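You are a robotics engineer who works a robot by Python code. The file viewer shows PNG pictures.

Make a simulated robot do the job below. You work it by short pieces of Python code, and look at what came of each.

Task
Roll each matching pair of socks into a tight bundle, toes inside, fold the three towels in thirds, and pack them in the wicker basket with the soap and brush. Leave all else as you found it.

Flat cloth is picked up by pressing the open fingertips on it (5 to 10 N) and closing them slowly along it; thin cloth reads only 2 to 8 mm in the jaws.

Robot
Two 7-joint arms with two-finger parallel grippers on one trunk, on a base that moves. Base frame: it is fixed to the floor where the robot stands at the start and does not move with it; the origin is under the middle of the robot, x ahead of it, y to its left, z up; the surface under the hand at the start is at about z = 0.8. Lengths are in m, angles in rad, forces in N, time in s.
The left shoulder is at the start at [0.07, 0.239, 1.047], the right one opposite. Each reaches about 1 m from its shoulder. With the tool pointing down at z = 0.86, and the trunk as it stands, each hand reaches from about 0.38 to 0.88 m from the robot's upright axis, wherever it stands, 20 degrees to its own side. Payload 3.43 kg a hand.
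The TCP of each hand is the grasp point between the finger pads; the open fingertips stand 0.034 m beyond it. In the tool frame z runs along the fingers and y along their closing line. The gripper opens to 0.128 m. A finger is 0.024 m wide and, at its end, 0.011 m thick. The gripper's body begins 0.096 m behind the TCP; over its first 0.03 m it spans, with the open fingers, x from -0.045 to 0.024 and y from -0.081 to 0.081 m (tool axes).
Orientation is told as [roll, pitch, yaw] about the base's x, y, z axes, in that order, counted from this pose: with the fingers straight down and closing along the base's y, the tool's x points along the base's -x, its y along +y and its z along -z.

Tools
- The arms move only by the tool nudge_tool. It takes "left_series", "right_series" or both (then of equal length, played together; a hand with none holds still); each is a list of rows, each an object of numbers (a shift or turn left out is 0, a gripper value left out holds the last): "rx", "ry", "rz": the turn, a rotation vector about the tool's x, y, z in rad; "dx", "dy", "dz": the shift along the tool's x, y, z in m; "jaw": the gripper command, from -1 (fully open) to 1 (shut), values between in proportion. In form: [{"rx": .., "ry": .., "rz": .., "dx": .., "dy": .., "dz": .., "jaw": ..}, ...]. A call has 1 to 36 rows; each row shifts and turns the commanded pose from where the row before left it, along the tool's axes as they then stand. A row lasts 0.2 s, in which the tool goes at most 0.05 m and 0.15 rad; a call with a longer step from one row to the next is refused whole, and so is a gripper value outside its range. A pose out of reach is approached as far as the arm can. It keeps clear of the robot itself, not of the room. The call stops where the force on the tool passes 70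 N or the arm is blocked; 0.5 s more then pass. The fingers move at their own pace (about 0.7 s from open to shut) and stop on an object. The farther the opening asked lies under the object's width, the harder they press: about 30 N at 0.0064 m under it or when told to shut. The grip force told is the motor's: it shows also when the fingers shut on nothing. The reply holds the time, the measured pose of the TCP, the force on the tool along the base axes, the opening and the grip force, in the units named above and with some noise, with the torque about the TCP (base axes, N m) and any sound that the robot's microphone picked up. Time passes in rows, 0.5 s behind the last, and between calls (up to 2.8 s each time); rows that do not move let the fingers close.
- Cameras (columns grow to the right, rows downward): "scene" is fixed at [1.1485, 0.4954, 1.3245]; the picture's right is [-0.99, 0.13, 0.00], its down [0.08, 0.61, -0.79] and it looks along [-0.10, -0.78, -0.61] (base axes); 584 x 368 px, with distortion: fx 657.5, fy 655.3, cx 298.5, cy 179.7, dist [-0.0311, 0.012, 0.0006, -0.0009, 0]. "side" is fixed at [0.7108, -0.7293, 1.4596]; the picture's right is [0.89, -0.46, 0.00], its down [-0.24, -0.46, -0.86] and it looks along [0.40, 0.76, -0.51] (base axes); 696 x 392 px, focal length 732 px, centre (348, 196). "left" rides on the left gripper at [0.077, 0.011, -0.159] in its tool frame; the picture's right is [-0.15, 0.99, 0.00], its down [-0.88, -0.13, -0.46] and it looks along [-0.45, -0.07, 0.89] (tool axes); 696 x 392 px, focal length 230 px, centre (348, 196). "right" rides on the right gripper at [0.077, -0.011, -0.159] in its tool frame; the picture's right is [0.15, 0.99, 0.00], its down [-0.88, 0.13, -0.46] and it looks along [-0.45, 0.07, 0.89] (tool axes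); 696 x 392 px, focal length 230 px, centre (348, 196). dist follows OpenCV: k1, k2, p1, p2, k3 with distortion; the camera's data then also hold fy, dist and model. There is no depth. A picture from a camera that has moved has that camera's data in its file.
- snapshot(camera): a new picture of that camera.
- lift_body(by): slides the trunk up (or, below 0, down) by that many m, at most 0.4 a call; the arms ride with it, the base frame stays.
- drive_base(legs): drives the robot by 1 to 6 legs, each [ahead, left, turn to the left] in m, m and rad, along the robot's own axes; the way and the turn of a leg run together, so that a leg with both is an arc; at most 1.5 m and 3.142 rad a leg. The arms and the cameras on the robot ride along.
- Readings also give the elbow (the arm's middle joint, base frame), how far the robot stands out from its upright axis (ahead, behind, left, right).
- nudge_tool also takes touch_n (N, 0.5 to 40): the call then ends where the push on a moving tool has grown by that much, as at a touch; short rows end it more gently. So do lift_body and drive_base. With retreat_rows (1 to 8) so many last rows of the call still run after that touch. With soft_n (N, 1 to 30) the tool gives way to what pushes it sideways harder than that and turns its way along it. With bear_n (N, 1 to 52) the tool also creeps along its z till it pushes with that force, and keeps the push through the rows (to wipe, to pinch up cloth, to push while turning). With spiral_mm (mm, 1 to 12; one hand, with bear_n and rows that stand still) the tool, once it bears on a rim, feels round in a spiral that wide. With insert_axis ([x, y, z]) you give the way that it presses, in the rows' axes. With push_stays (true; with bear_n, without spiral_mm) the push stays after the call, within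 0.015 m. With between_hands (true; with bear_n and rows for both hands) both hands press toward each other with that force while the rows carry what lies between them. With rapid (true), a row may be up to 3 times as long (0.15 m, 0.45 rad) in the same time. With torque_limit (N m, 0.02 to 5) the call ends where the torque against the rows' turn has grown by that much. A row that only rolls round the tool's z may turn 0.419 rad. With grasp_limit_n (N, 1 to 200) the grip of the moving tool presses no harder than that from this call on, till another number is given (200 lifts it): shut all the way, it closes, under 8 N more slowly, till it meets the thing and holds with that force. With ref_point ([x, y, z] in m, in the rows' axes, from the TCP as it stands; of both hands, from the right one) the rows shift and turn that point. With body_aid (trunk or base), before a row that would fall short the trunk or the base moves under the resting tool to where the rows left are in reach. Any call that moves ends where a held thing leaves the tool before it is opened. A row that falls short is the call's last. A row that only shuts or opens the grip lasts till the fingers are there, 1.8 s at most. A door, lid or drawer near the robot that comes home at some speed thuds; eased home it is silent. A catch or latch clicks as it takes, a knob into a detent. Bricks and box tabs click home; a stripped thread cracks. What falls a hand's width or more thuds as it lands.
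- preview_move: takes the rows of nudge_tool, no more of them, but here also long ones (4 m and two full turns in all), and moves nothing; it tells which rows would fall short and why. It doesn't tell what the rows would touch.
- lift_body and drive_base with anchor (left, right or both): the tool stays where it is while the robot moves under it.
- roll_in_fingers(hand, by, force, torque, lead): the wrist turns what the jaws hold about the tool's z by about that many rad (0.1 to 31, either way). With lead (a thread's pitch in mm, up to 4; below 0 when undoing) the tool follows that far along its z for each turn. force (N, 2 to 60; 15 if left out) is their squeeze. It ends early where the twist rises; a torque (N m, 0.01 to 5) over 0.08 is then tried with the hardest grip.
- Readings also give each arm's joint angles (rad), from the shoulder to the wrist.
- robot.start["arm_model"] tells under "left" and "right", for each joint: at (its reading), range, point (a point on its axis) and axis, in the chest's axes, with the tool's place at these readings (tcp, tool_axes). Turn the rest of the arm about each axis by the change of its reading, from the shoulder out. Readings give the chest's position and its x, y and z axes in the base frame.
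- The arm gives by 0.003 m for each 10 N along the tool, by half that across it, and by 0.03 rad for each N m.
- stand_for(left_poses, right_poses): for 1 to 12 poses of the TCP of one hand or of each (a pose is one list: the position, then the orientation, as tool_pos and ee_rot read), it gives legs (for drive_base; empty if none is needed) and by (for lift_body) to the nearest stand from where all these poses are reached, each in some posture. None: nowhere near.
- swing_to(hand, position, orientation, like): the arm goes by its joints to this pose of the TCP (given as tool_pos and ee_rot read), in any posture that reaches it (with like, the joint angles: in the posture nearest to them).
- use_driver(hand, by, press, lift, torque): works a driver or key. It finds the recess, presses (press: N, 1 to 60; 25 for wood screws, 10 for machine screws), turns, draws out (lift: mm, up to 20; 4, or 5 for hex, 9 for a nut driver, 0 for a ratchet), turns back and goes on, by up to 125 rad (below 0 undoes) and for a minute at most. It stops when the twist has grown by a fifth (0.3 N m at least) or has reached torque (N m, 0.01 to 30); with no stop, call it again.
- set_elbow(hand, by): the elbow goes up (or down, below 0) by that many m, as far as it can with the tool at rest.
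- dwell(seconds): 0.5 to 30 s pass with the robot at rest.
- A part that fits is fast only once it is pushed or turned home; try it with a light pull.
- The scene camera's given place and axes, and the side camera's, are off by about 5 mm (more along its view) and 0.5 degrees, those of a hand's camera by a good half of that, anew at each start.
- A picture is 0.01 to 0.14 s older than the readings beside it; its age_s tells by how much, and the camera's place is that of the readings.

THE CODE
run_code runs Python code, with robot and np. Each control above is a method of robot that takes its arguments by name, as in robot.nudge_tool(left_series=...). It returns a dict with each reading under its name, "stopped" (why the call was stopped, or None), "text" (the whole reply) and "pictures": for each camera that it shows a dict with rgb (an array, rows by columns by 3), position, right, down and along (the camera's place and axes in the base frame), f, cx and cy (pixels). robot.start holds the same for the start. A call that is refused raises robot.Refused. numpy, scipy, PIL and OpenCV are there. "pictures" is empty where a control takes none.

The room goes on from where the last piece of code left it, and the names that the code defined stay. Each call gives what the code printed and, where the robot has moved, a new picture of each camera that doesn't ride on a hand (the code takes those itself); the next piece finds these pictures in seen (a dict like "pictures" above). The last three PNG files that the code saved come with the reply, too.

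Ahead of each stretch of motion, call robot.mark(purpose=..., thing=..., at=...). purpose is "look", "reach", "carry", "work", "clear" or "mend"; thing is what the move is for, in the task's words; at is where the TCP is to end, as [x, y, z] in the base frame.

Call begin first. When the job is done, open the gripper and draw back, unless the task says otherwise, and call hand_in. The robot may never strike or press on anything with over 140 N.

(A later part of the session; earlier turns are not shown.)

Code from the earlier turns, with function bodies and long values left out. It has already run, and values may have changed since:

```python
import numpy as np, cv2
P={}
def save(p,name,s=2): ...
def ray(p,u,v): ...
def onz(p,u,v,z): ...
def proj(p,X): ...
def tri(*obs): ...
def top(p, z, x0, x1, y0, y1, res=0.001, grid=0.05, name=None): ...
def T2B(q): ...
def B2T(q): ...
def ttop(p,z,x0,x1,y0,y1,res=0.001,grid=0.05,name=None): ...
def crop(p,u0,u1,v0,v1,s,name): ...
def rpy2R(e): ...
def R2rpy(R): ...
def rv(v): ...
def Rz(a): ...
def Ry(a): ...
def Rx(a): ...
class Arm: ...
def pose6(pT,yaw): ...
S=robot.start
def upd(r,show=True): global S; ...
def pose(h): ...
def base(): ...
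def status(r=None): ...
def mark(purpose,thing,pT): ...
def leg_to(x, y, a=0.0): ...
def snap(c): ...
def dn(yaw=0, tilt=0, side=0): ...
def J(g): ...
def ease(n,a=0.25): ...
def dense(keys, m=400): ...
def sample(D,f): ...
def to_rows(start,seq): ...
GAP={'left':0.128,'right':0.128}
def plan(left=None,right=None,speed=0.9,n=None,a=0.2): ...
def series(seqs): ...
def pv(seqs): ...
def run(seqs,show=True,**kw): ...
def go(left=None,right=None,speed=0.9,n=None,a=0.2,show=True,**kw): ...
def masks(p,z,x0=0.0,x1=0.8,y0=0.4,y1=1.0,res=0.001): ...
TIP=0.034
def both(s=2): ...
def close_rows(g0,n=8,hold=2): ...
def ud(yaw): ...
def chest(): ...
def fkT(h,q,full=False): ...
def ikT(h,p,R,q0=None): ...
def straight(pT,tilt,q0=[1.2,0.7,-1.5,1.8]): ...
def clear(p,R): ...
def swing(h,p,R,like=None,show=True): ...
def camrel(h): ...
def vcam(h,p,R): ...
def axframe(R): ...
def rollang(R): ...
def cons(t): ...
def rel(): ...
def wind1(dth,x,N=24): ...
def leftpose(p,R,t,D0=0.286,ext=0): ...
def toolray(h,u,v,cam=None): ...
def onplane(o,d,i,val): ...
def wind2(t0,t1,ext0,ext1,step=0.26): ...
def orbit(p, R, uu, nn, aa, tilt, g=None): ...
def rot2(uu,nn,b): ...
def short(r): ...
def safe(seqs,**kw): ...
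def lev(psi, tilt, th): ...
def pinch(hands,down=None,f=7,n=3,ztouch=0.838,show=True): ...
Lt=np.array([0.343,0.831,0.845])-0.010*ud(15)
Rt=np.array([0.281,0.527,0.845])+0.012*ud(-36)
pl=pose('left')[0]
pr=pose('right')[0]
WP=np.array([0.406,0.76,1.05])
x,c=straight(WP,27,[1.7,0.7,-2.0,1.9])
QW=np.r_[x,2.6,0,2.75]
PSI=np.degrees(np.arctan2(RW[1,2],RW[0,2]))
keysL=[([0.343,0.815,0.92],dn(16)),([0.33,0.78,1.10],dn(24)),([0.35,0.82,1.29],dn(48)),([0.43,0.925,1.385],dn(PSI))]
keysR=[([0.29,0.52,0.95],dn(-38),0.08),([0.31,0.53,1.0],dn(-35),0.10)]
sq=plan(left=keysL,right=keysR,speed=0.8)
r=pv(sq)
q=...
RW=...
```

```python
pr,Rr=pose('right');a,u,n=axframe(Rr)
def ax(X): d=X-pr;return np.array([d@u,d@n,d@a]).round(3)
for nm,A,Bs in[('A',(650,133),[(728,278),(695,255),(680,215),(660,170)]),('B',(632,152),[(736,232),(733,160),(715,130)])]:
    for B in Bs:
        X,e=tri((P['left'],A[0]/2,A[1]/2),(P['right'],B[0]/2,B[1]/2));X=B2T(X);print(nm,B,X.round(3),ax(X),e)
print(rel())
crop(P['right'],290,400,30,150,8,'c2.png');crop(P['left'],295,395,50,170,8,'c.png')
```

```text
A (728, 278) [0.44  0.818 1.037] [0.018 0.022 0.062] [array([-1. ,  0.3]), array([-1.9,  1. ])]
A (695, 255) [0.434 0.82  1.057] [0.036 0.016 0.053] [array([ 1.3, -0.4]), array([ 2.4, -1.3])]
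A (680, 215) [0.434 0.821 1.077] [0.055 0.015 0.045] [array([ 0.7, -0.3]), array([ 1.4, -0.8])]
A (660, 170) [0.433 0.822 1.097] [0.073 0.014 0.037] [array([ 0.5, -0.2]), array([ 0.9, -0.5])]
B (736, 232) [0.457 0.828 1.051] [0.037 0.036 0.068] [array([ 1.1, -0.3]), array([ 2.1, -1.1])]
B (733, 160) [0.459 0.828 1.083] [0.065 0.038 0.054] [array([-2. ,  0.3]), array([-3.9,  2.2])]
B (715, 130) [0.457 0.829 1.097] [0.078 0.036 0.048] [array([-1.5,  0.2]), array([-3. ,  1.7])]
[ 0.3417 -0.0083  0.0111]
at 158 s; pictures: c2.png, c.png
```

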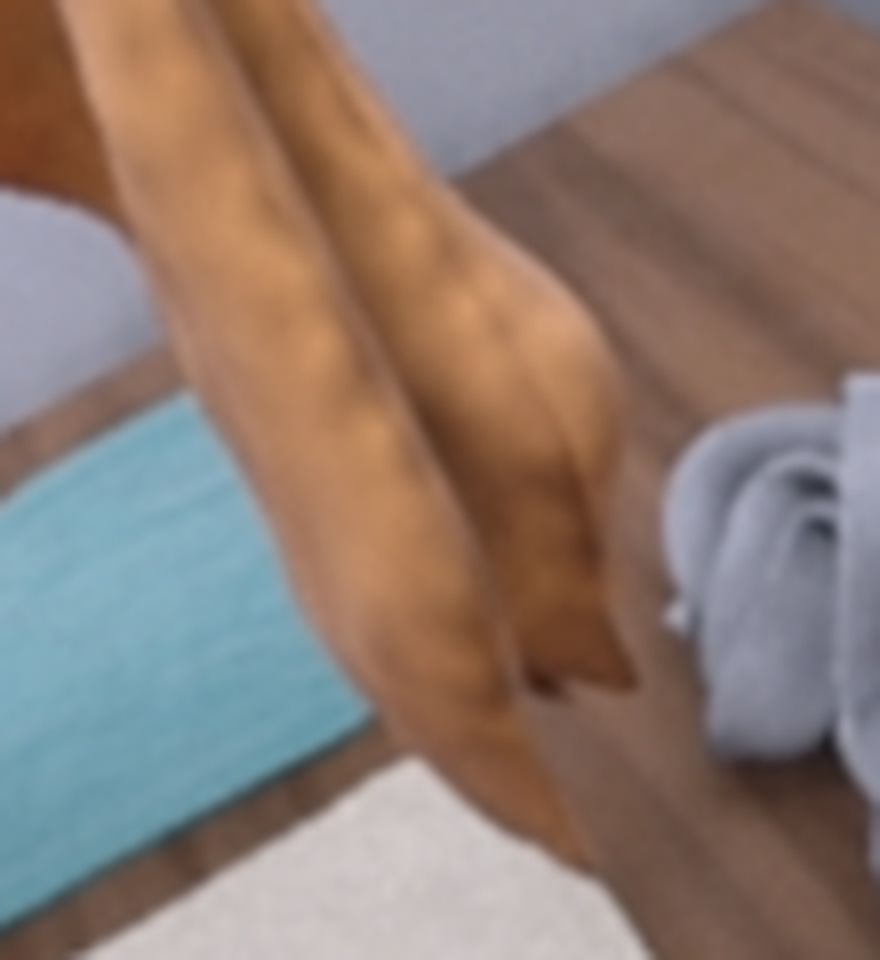

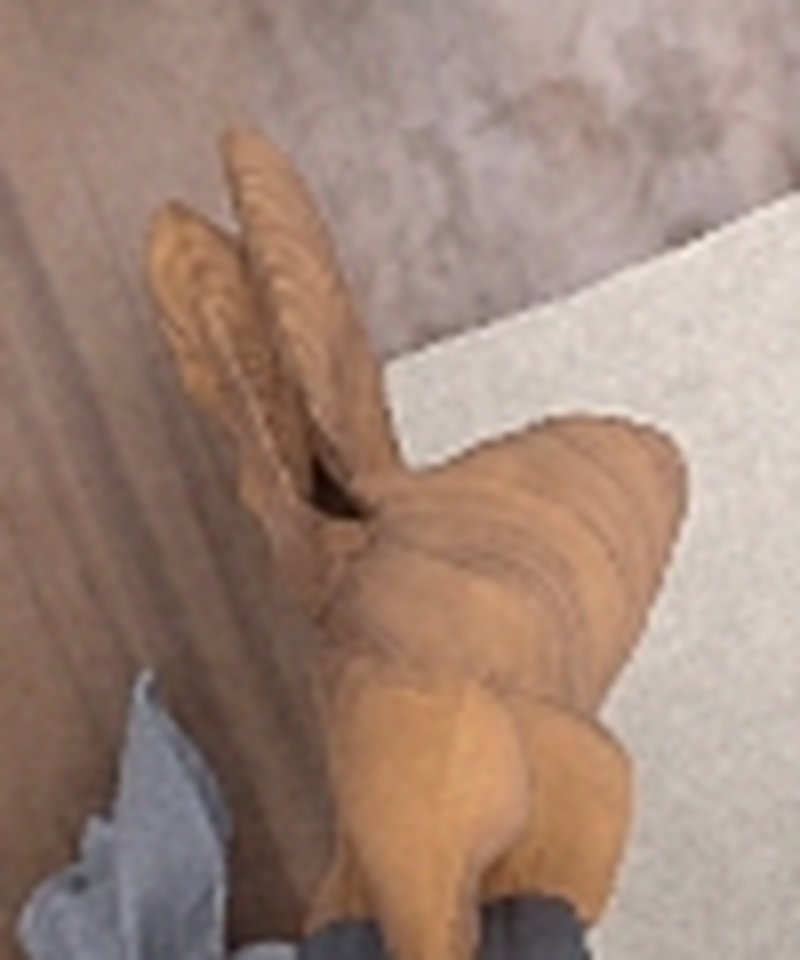

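```python
pl,Rl=pose('left')
k1=pl-0.02*u-0.022*n-0.02*a;k2=pl-0.058*u-0.025*n-0.085*a
mark('work','socks',k2)
sq=plan(left=[(k1,Rl),(k2,Rl)],speed=0.35);sq['left']+=[sq['left'][-1]]*2
safe(sq);print(rel())
both()
```

```text
preview 11 rows: every row is in reach
  > left joints allow a turn about the tool's z of: [5.411, -1.047]
left p [0.3862 0.8278 1.3688] rpy [ 0.2 -0.3 78.4] F [-0.3  0.  -0.5] gap 0.0066 grip 16.6 q [ 2.45  0.41 -1.89  1.35  2.32 -1.83  2.27]
right p [0.4065 0.7598 1.0487] rpy [ -44.    50.8 -152.7] F [ 0.5 -0.4  2.4] gap 0.1003 grip 0.2 q [ 1.91  0.49 -2.13  1.98  2.6   0.01  2.76]
t 160.0 base [-0.174  0.68  -0.007] chest z 1.1969
[ 0.2834 -0.0335 -0.074 ]
at 162 s; pictures: scene, side, left.png, right.png
```

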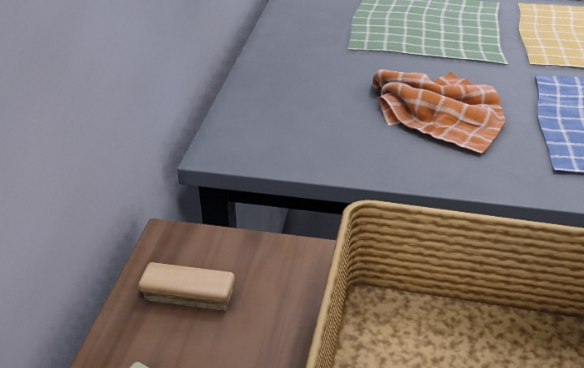

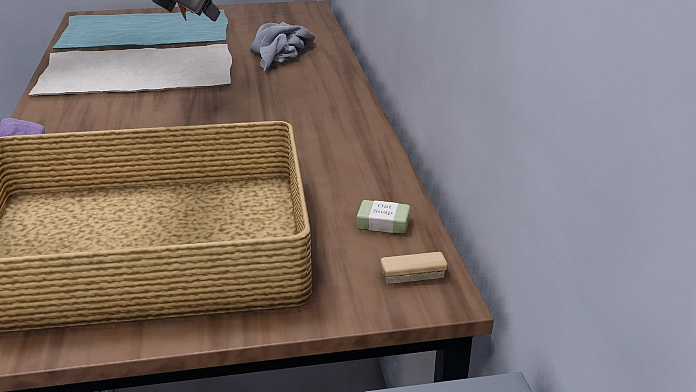

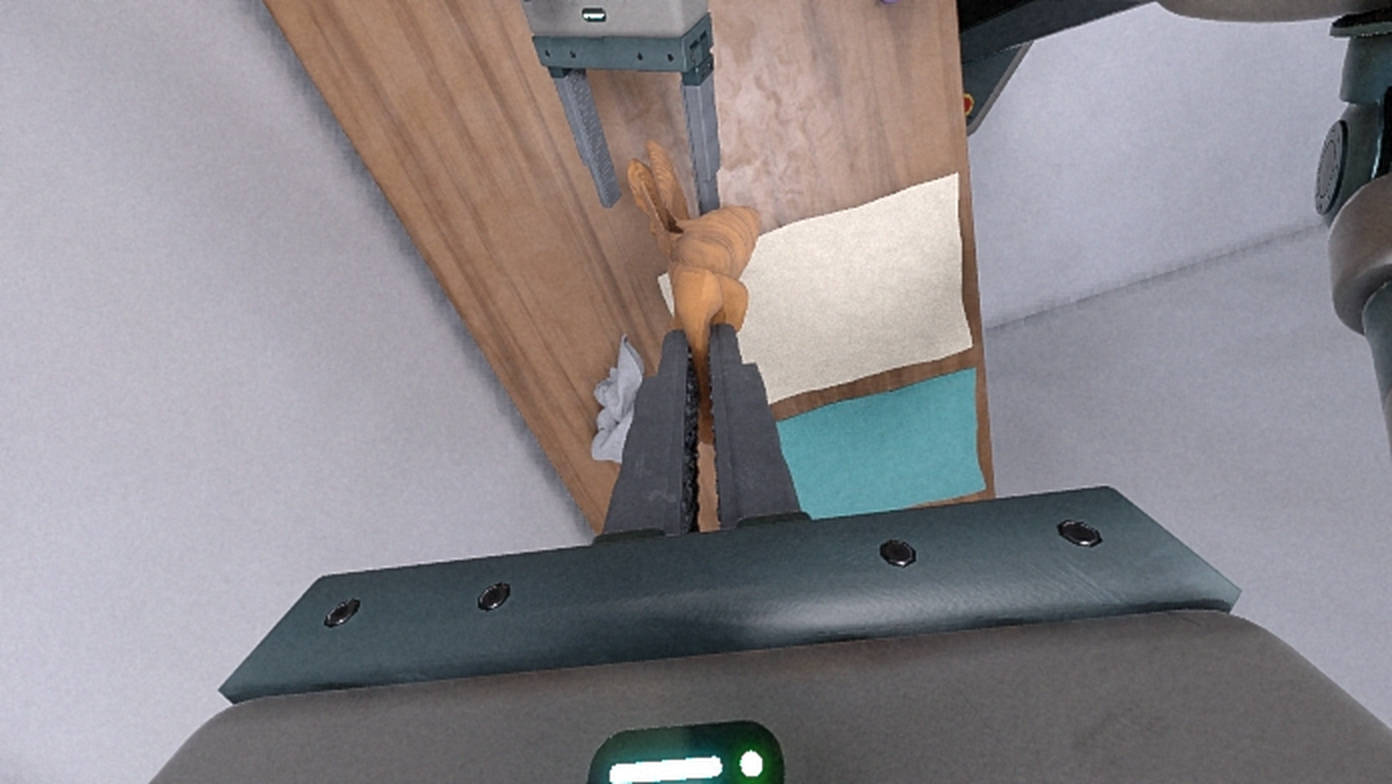

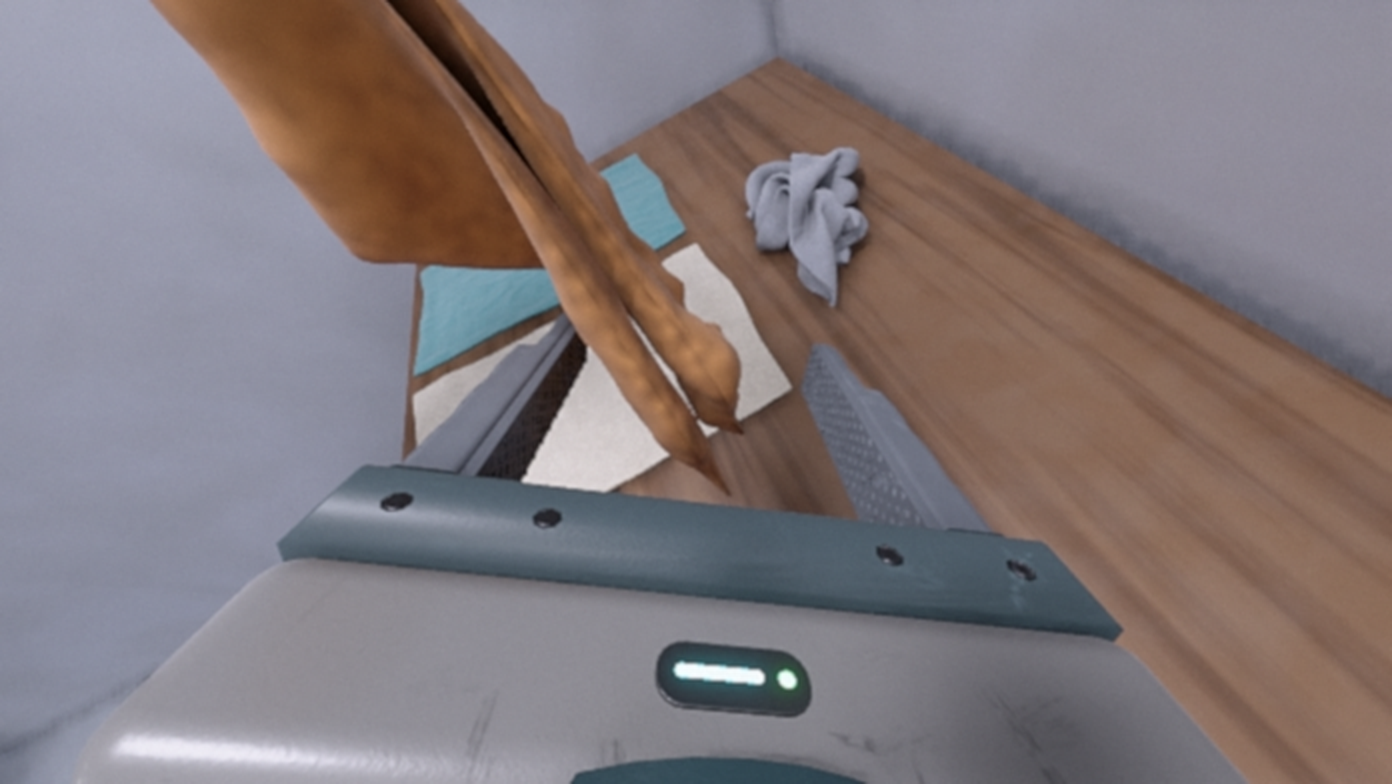

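```python
dl=pose('left')[0]-pl
old=vcam('right',pr+dl,Rr)
ok=True
for A,B in[((728,278),(730,497)),((736,232),(742,433)),((445,65),(360,257))]:
    X,e=tri((old,A[0]/2,A[1]/2),(P['right'],B[0]/2,B[1]/2));X=B2T(X);print(ax(X),(Rr.T@(X-pr)).round(3),e)
```

```text
[-0.04  -0.001 -0.021] [-0.035  0.019 -0.021] [array([-0.,  0.]), array([ 0., -0.])]
[-0.024  0.01  -0.006] [-0.016  0.021 -0.006] [array([ 0.4, -0. ]), array([-0.5,  0. ])]
[ 0.085 -0.084 -0.006] [ 0.032 -0.114 -0.006] [array([0.3, 0.2]), array([-0.4, -0.2])]
at 162 s; pictures: none, as the robot has not moved
```

```python
mark('work','socks',pr)
upd(robot.nudge_tool(right_series=[dict(jaw=1.0)]),False);GAP['right']=0
print('gap',S['right_finger_gap'],S['right_grip_force'])
r0=rel();PH0=-(rollang(pose('right')[1])%(2*np.pi)-np.pi);print(r0,PH0)
def leftpose2(p,R,t,D0):
    a,u,n=axframe(R)
    D=np.interp(t,[PH0,2.0],[r0[0],D0])-cons(t)
    lat=np.interp(t,[PH0,2.0],[r0[1],-0.018]);z=np.interp(t,[PH0,3.2,7,10.6],[r0[2],-0.058,-0.036,-0.004])
    tl=np.interp(t,[PH0,3.2,7,10.6],[0,-8,-20,-30])
    RL=dn(np.degrees(np.arctan2(a[1],a[0])),tl)
    return p+D*u+lat*n+z*a-TIP*RL[:,2],RL,None
def wind3(t0,t1,Da,Db,step=0.26):
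    pr,Rr=pose('right');N=int(np.ceil((t1-t0)/step/0.88));f=ease(N,0.12);ts=t0+(t1-t0)*f
    seqL=[leftpose2(pr,Rr,t,Da+(Db-Da)*k) for t,k in zip(ts,f)]
    rowsL=to_rows(pose('left'),seqL)+[{'dx':0.0}]*2
    rowsR=[dict(rz=-float(d)) for d in np.diff(np.r_[t0,ts])]+[{'rz':0.0}]*2
    return rowsL,rowsR
print(robot.preview_move(right_series=[dict(rz=-0.395)]*28)['text'])
rl,rr=wind3(PH0,3.3,0.306,0.306)
r=robot.preview_move(left_series=rl,right_series=rr);print(r['text'])
if not short(r) and S['right_finger_gap']>0.003:
    upd(robot.nudge_tool(left_series=rl,right_series=rr));print(rel(),rollang(pose('right')[1]))
both()
```

```text
gap 0.0044 29.4
[ 0.2833 -0.0335 -0.0738] -0.5116482361581198
every row is in reach
every row is in reach
  > left joints allow a turn about the tool's z of: [5.411, -1.047]
  > right joints allow a turn about the tool's z of: [3.142, -6.283]
left p [0.4032 0.8311 1.335 ] rpy [-0.2  8.3 78.4] F [-1.2 -0.7 -1.9] gap 0.0066 grip 15.9 q [ 2.38  0.49 -1.88  1.39  2.35 -1.7   2.26]
right p [0.4067 0.7597 1.0486] rpy [-17.  -61.6  97.4] F [0.8 0.  3.3] gap 0.0044 grip 30.3 q [ 1.73  0.56 -1.89  1.99  1.44 -0.2   0.01]
t 168.8 base [-0.174  0.68  -0.007] chest z 1.1977
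[ 0.2543 -0.0179 -0.0578] -0.15698093868084184
at 169 s; pictures: scene, side, left.png, right.png
```

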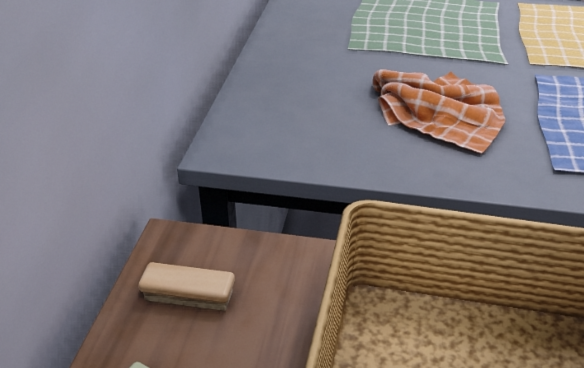

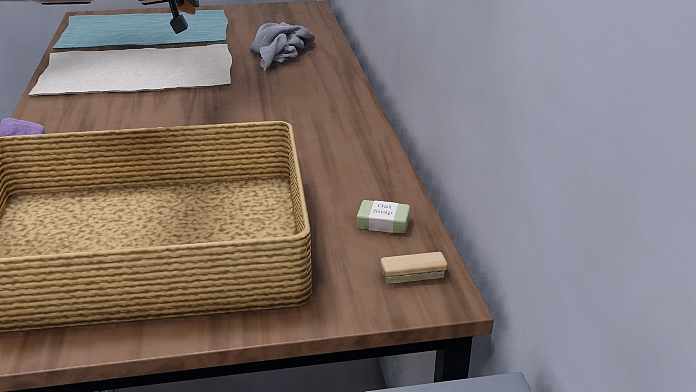

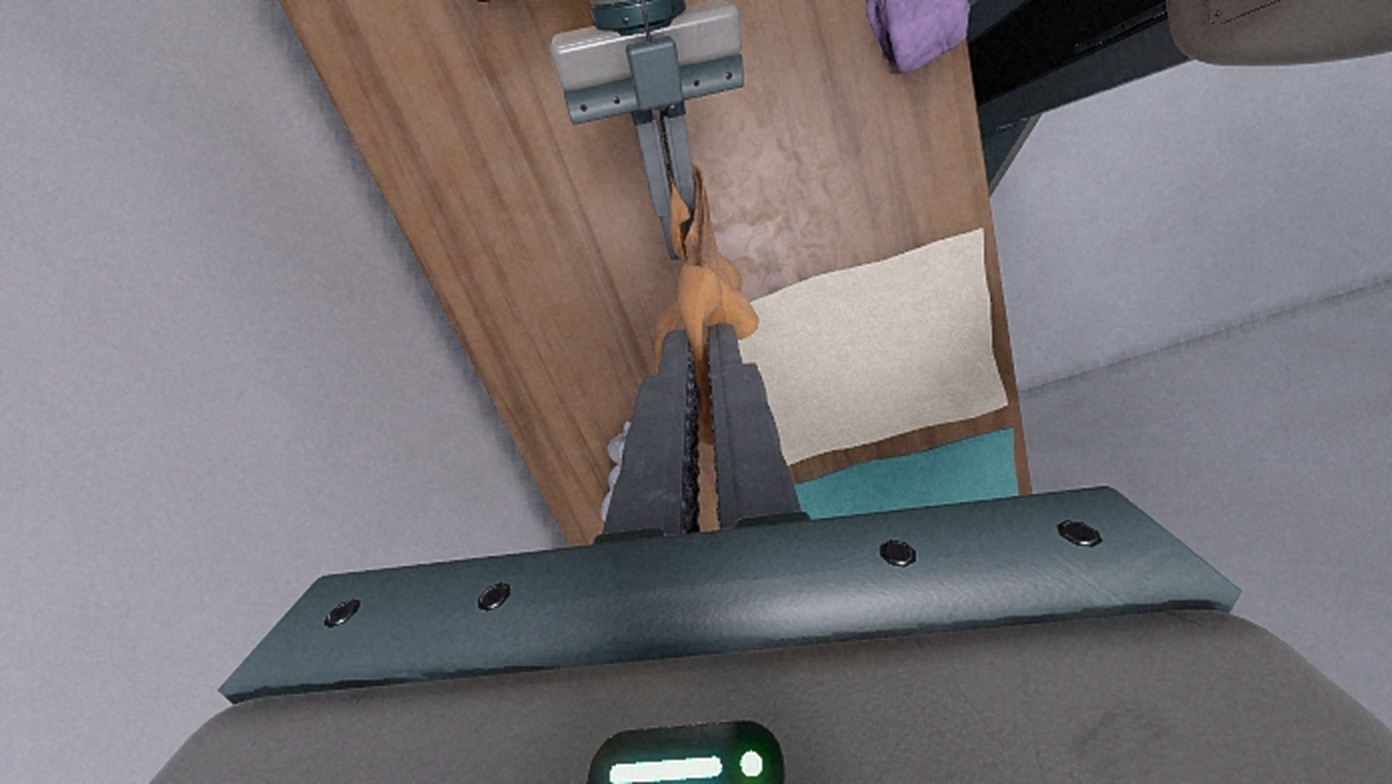

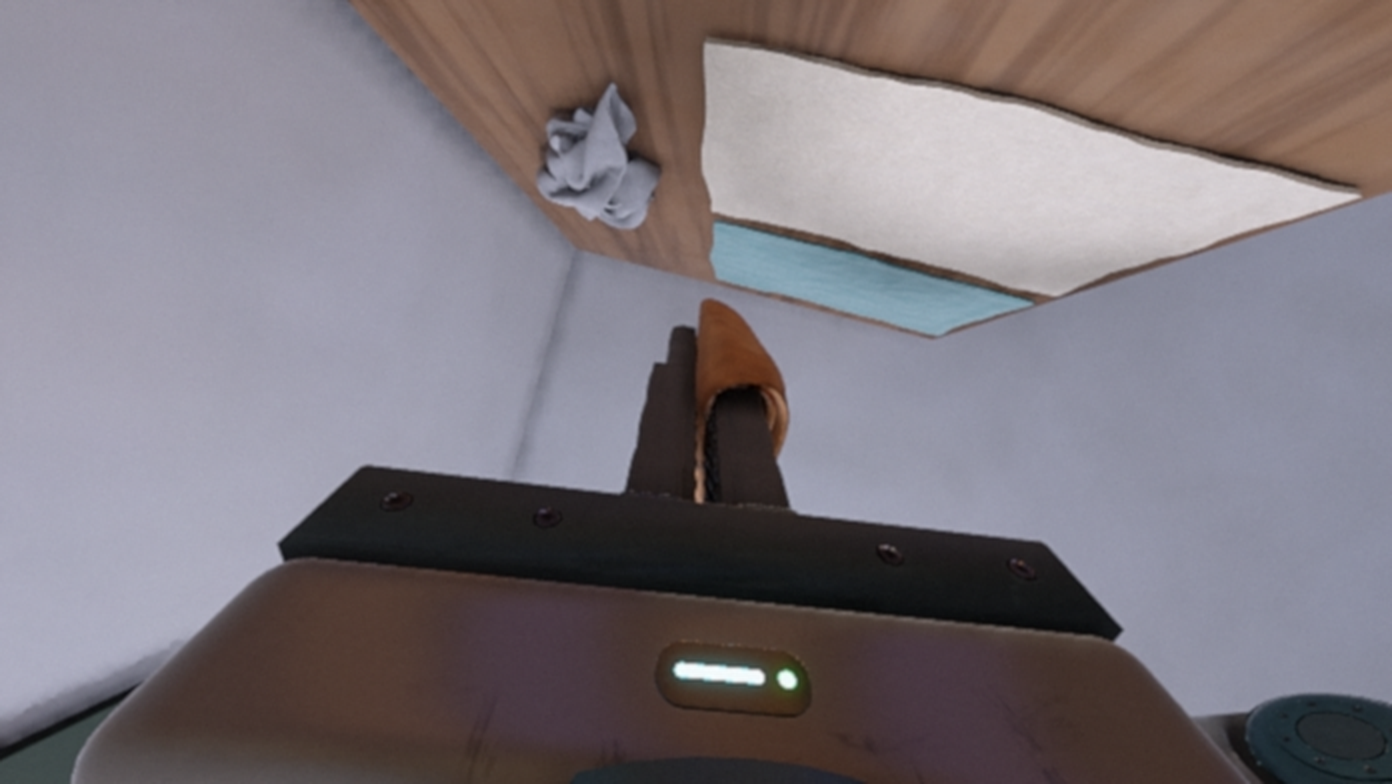

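```python
crop(P['left'],420,500,0,50,10,'c.png')
rl,rr=wind3(3.3,7.2,0.306,0.314)
r=robot.preview_move(left_series=rl,right_series=rr);print(r['text'])
if not short(r):
    upd(robot.nudge_tool(left_series=rl,right_series=rr));print(rel(),rollang(pose('right')[1]))
both()
```

```text
every row is in reach
  > left joints allow a turn about the tool's z of: [5.585, -1.047]
  > right joints allow a turn about the tool's z of: [6.283, -3.491]
left p [0.4011 0.8232 1.2513] rpy [ 0.2 20.4 78.3] F [-2.2 -1.5 -4.3] gap 0.0062 grip 15.8 q [ 2.24  0.63 -1.86  1.59  2.37 -1.46  2.28]
right p [0.4054 0.7612 1.0488] rpy [ 57.1  32.6 -30.6] F [1.  1.1 6.2] gap 0.0044 grip 29.9 q [ 1.9   0.49 -2.12  1.99  0.66 -0.02 -3.03]
t 173.6 base [-0.174  0.68  -0.007] chest z 1.1981
[ 0.1737 -0.0166 -0.0353] 2.221628704139098
at 174 s; pictures: scene, side, c.png, left.png, right.png
```

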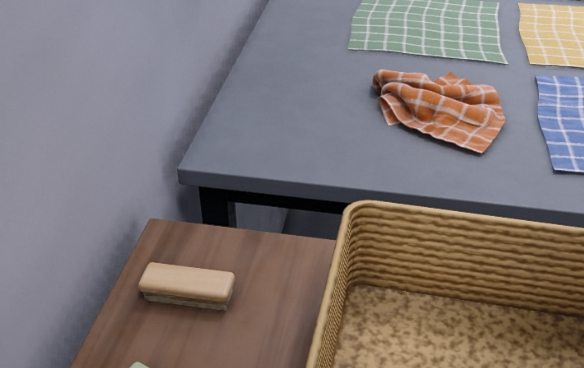

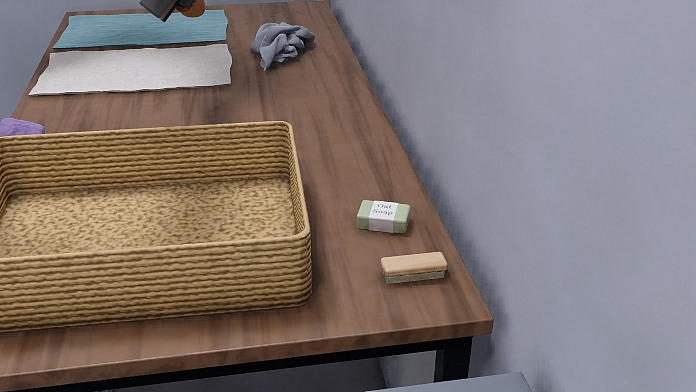

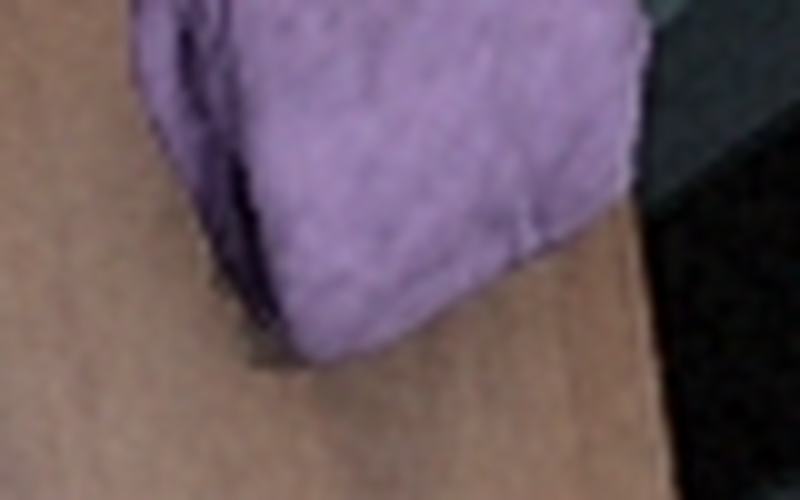

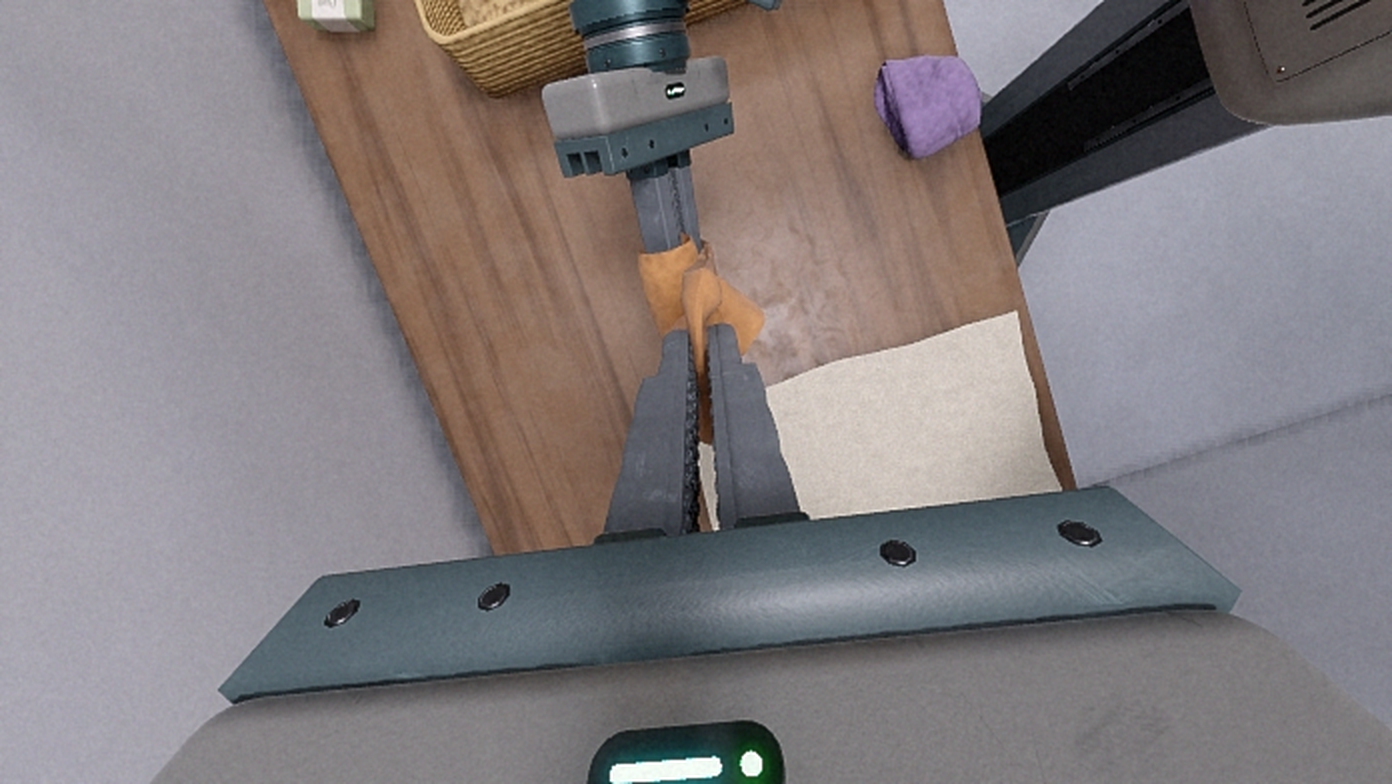

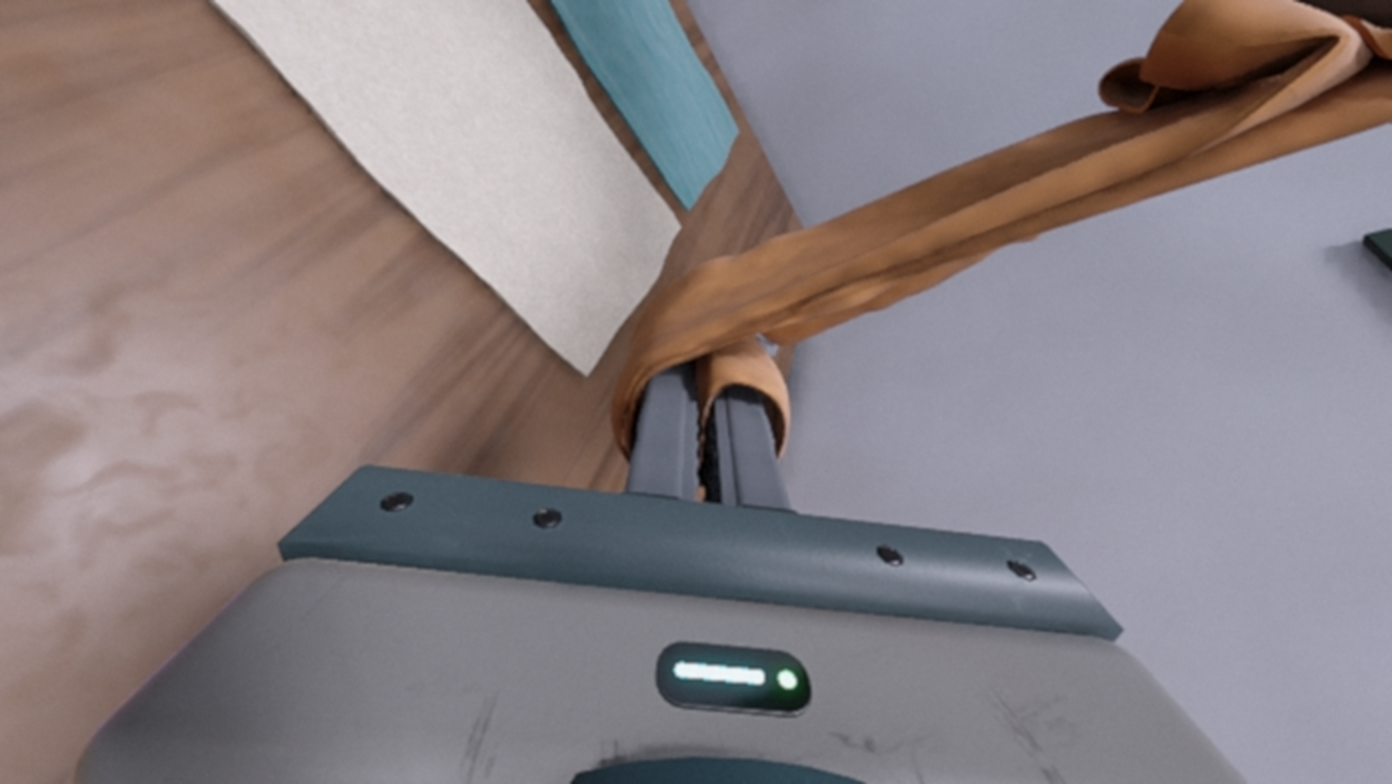

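```python
def leftpose2(p,R,t,D0):
    a,u,n=axframe(R)
    D=D0-cons(t)
    z=np.interp(t,[7.2,9,10.6],[-0.035,-0.028,-0.010])
    tl=np.interp(t,[7,10.6],[-20,-30])
    RL=dn(np.degrees(np.arctan2(a[1],a[0])),tl)
    return p+D*u-0.018*n+z*a-TIP*RL[:,2],RL,None
rl,rr=wind3(7.2,10.6,0.314,0.309)
r=robot.preview_move(left_series=rl,right_series=rr);print(r['text'])
if not short(r):
    upd(robot.nudge_tool(left_series=rl,right_series=rr));print(rel(),rollang(pose('right')[1]))
both()
```

```text
every row is in reach
  > left joints allow a turn about the tool's z of: [5.585, -1.047]
  > right joints allow a turn about the tool's z of: [6.283, 0.0]
left p [0.396  0.8085 1.1541] rpy [ 0.  30.2 78.6] F [-3.1 -2.2 -3.9] gap 0.0062 grip 15.2 q [ 2.08  0.74 -1.87  1.76  2.34 -1.2   2.26]
right p [0.4055 0.7609 1.0486] rpy [-61.1 -19.8 157.6] F [1.5 2.  5. ] gap 0.0044 grip 30.0 q [ 1.89  0.49 -2.12  1.99 -2.74  0.02 -3.03]
t 177.5 base [-0.174  0.68  -0.007] chest z 1.1977
[ 0.0803 -0.0189 -0.0101] -1.1800959277886616
at 178 s; pictures: scene, side, left.png, right.png
```

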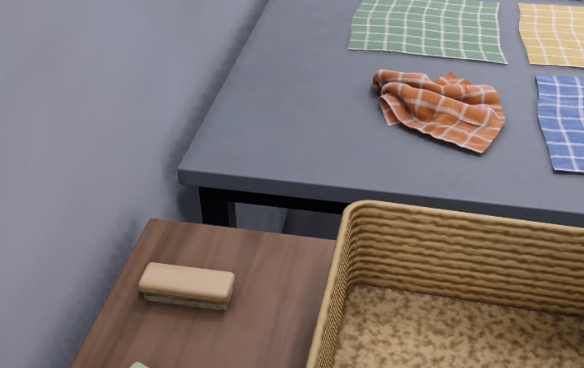

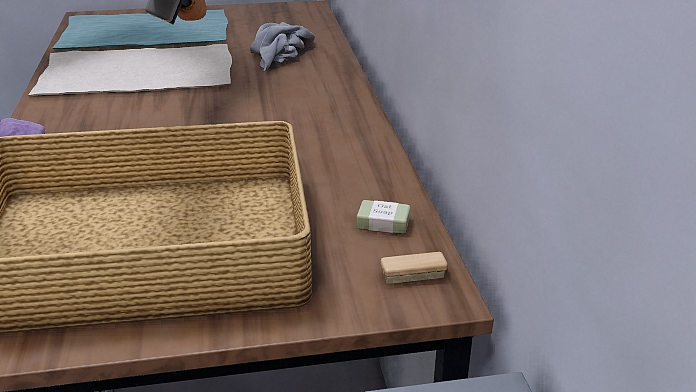

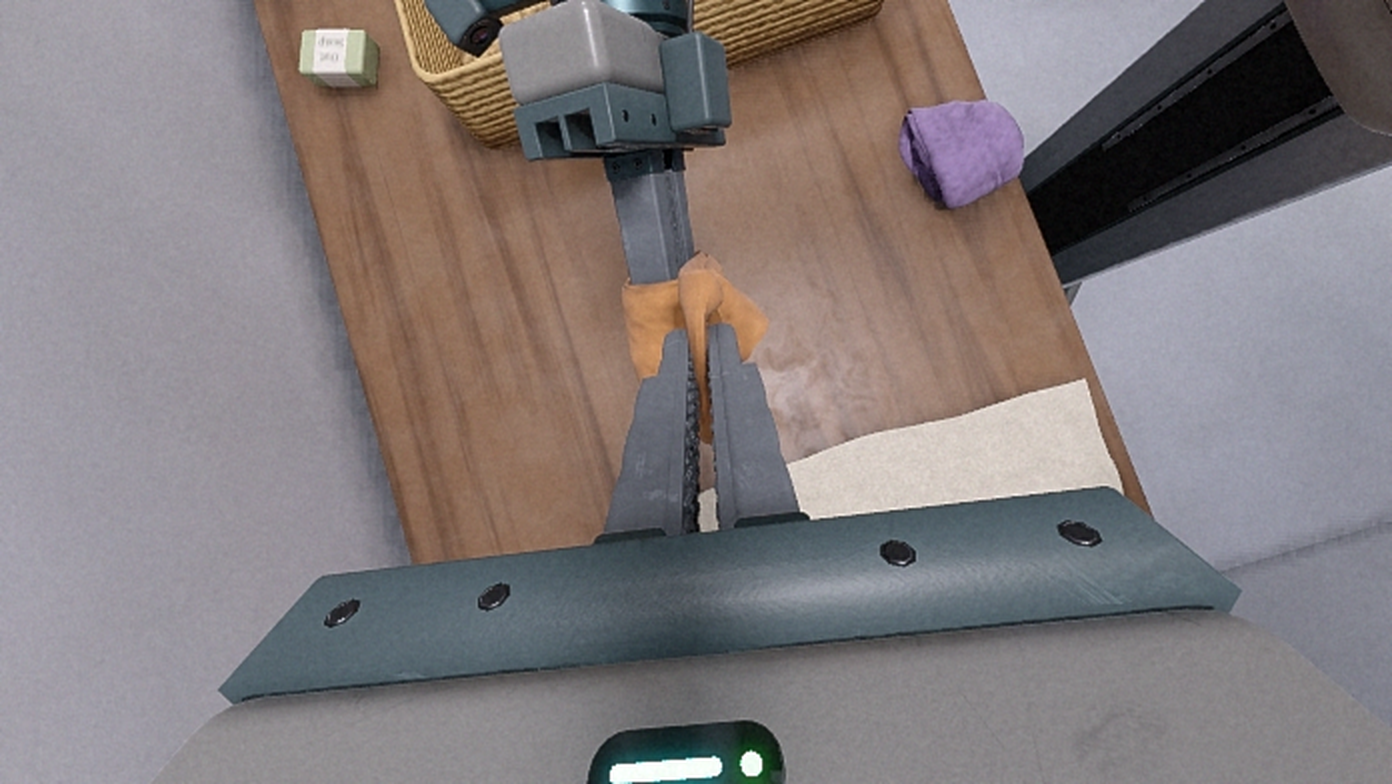

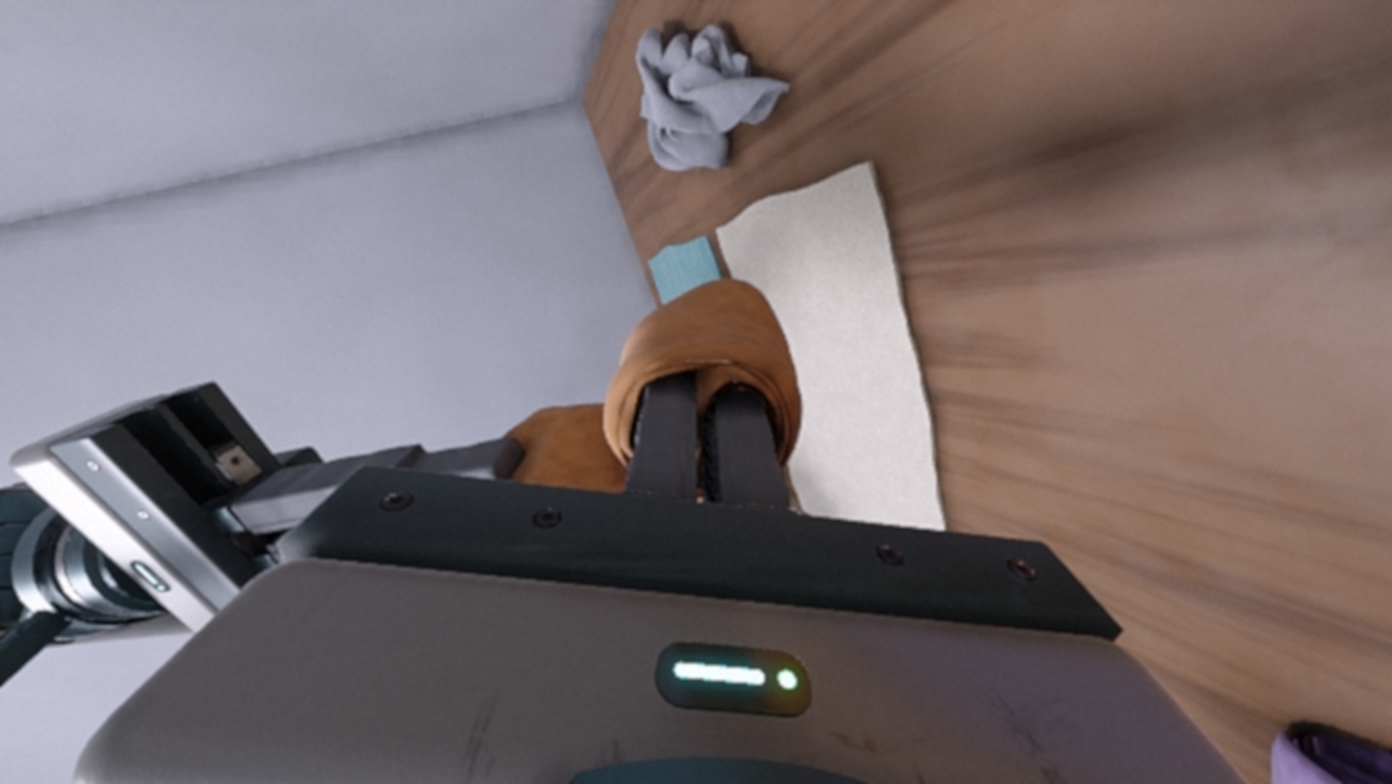

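```python
pr,Rr=pose('right');a,u,n=axframe(Rr)
def invo(al,l): al=np.radians(al);return 0.025*np.cos(al)-l*np.sin(al),0.025*np.sin(al)+l*np.cos(al)
for T in(55,45,35):
    keys=[orbit(pr,Rr,*invo(-65,0.067),-0.008,-0.3*T),orbit(pr,Rr,*invo(-35,0.052),-0.005,-0.65*T),orbit(pr,Rr,*invo(5,0.033),-0.002,-T)]
    out=[(keys[-1][0]-0.035*keys[-1][1][:,2]+0.01*n,keys[-1][1]),orbit(pr,Rr,0.11,0.06,-0.01,-15)]
    r=pv(plan(left=keys+out,speed=0.7))
    if not short(r): break
print(T)
mark('work','socks',keys[-1][0])
safe(plan(left=keys,speed=0.6));print(rel())
both()
```

```text
preview 22 rows: left hand would fall short: row 10, 11, 12, 13 (row 10: joint 5, 6 at its end (1 is at the shoulder); short by 0.014 m and 0.087 rad; another posture of the arm reaches the last pose; with body_aid the robot looks for a place from which the rows are in reach)
preview 18 rows: left hand would fall short: row 10, 11 (row 10: joint 5, 6 at its end (1 is at the shoulder); short by 0.013 m and 0.07 rad; another posture of the arm reaches the last pose; with body_aid the robot looks for a place from which the rows are in reach)
preview 14 rows: left hand would fall short: row 9 (row 9: joint 5, 6 at its end (1 is at the shoulder); short by 0.009 m and 0.0 rad; another posture of the arm reaches the last pose; with body_aid the robot looks for a place from which the rows are in reach)
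35
preview 9 rows: every row is in reach
  > left joints allow a turn about the tool's z of: [4.887, -1.222]
left p [0.4627 0.7701 1.0975] rpy [36.1 27.3 78.5] F [-5.1  2.8  5.8] gap 0.007 grip 18.4 q [ 1.78  0.23 -1.87  0.86  2.54 -1.94  1.91]
right p [0.408  0.759  1.0445] rpy [-60.8 -20.3 157.4] F [ 6.2 -2.7  0.9] gap 0.0042 grip 30.1 q [ 1.89  0.49 -2.13  1.98 -2.74  0.01 -3.03]
t 180.4 base [-0.174  0.68  -0.007] chest z 1.1976
[ 0.0296  0.0313 -0.0049]
at 181 s; pictures: scene, side, left.png, right.png
```

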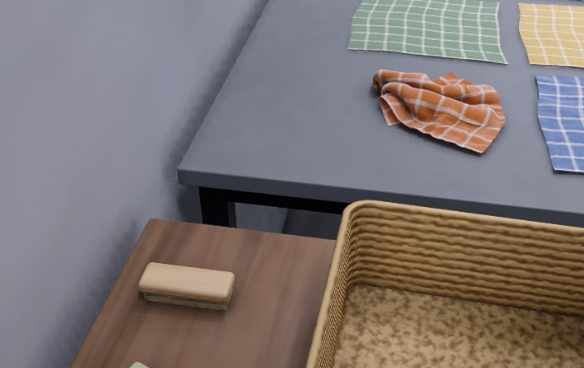

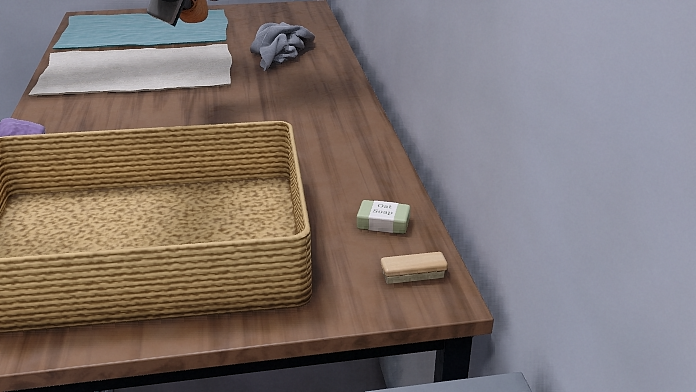

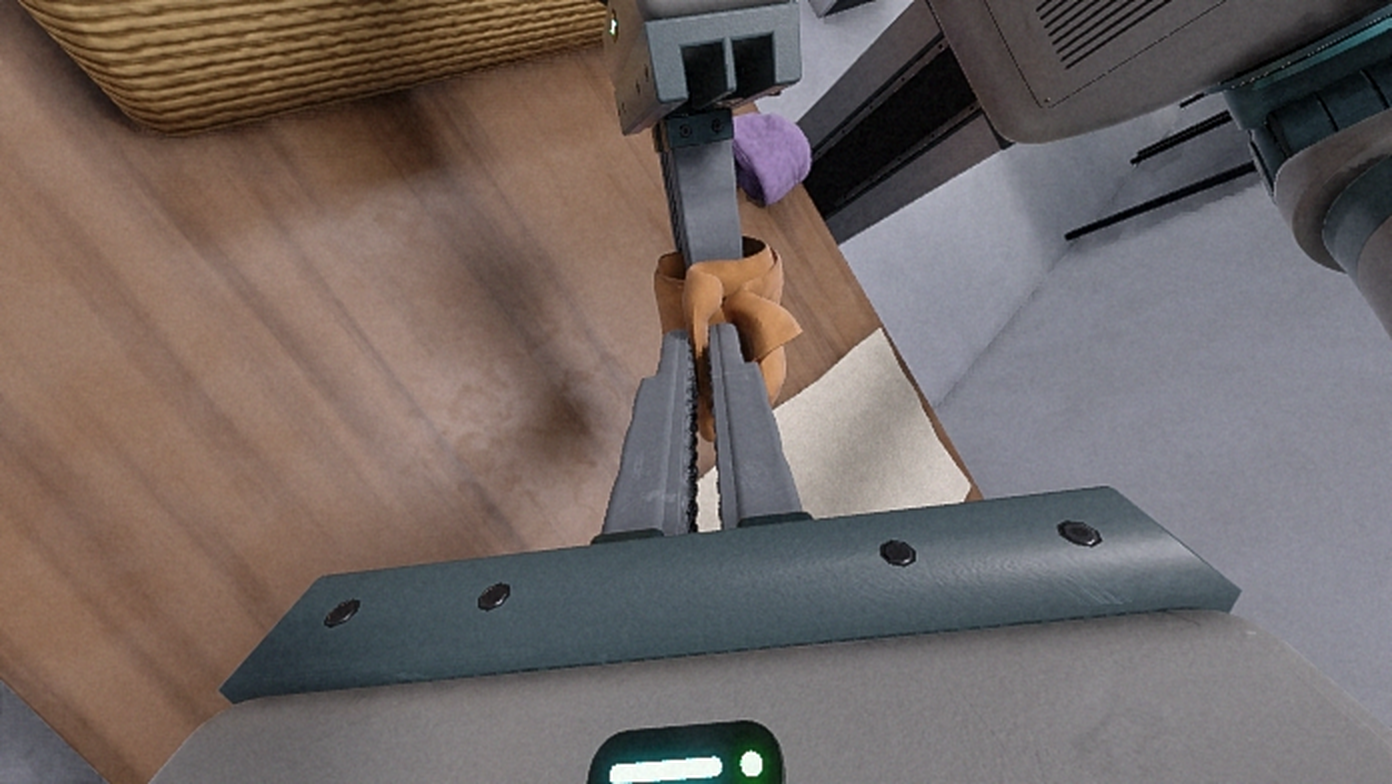

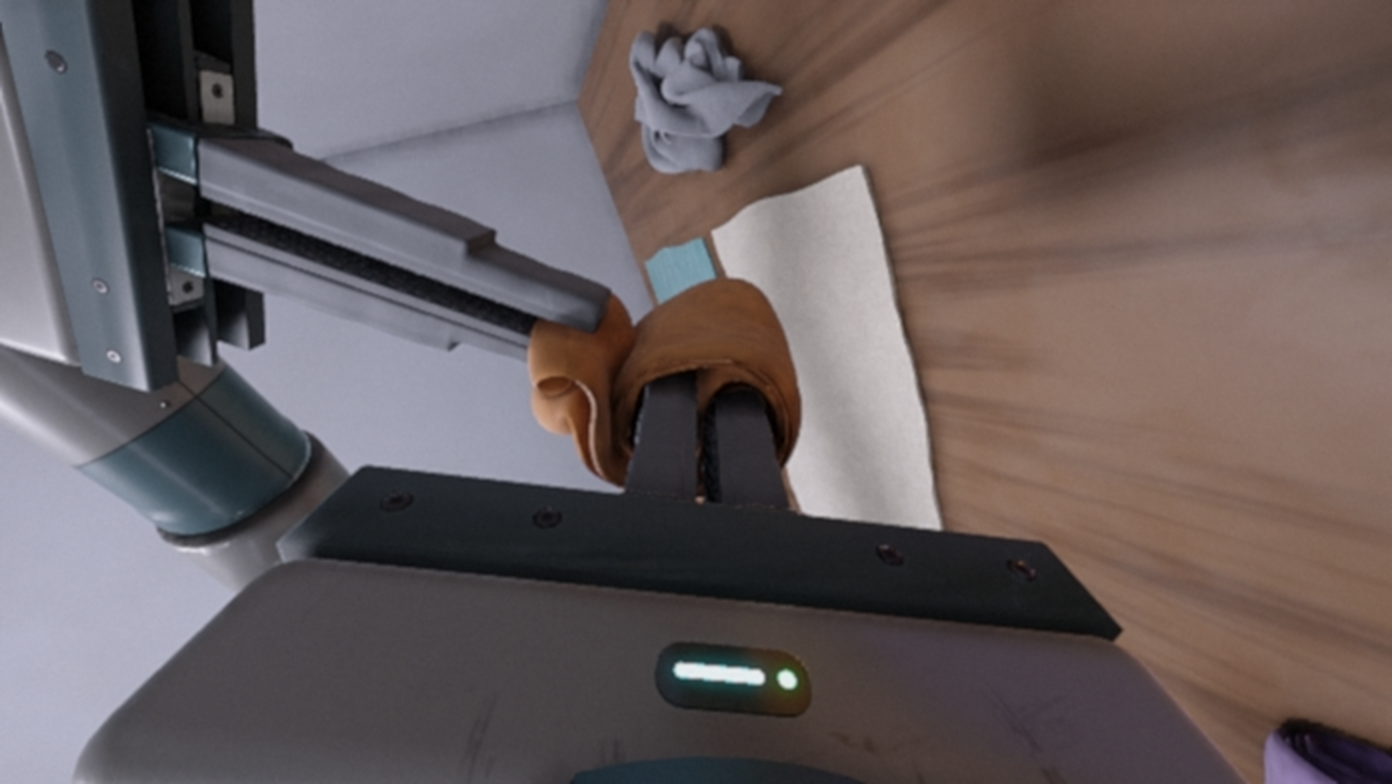

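```python
pl,Rl=pose('left');pr,Rr=pose('right');a,u,n=axframe(Rr)
mark('clear','socks',pl+[-0.03,0.02,0.08])
upd(robot.nudge_tool(left_series=[dict(jaw=J(0.022))]),False);GAP['left']=0.022
pl,Rl=pose('left');pr,Rr=pose('right')
sq=plan(right=[(pr-0.03*n,Rr),(pr-0.06*n+0.005*u,Rr@Rz(0.35)),(pr-0.08*n,Rr@Rz(0.9))],left=[(pl,Rl),(pl+[0,0.003,0.003],Rl),(pl+[0,0.03,0.05],orbit(pr,Rr,0,0,0,-15)[1],0.035)],speed=0.5)
# the left hand waits till the roll is past its finger
N=len(sq['right']);sL=plan(left=[(pl+[-0.005,0.03,0.06],orbit(pr,Rr,0,0,0,-15)[1],0.035)],n=N//2)['left'];sq['left']=[(pl,Rl,0.022)]*(N-len(sL))+sL
safe(sq);print(rel(),rollang(pose('right')[1]))
both()
```

```text
preview 17 rows: every row is in reach
  > left joints allow a turn about the tool's z of: [5.236, -1.222]
  > right joints allow a turn about the tool's z of: [6.283, -0.873]
left p [0.4579 0.8003 1.1549] rpy [14.  27.2 78.1] F [-1.6 -0.7 -1.2] gap 0.0359 grip 0.0 q [ 1.96  0.5  -1.84  1.28  2.44 -1.57  2.06]
right p [0.3288 0.7768 1.0488] rpy [-28.6 -59.  111. ] F [ 0.8 -0.3  1.2] gap 0.0042 grip 30.2 q [ 1.69  0.56 -1.84  2.21 -2.39  0.35 -2.56]
t 187.4 base [-0.174  0.68  -0.007] chest z 1.1985
[ 0.0837  0.1135 -0.0047] -0.27983337671952685
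at 189 s; pictures: scene, side, left.png, right.png
```

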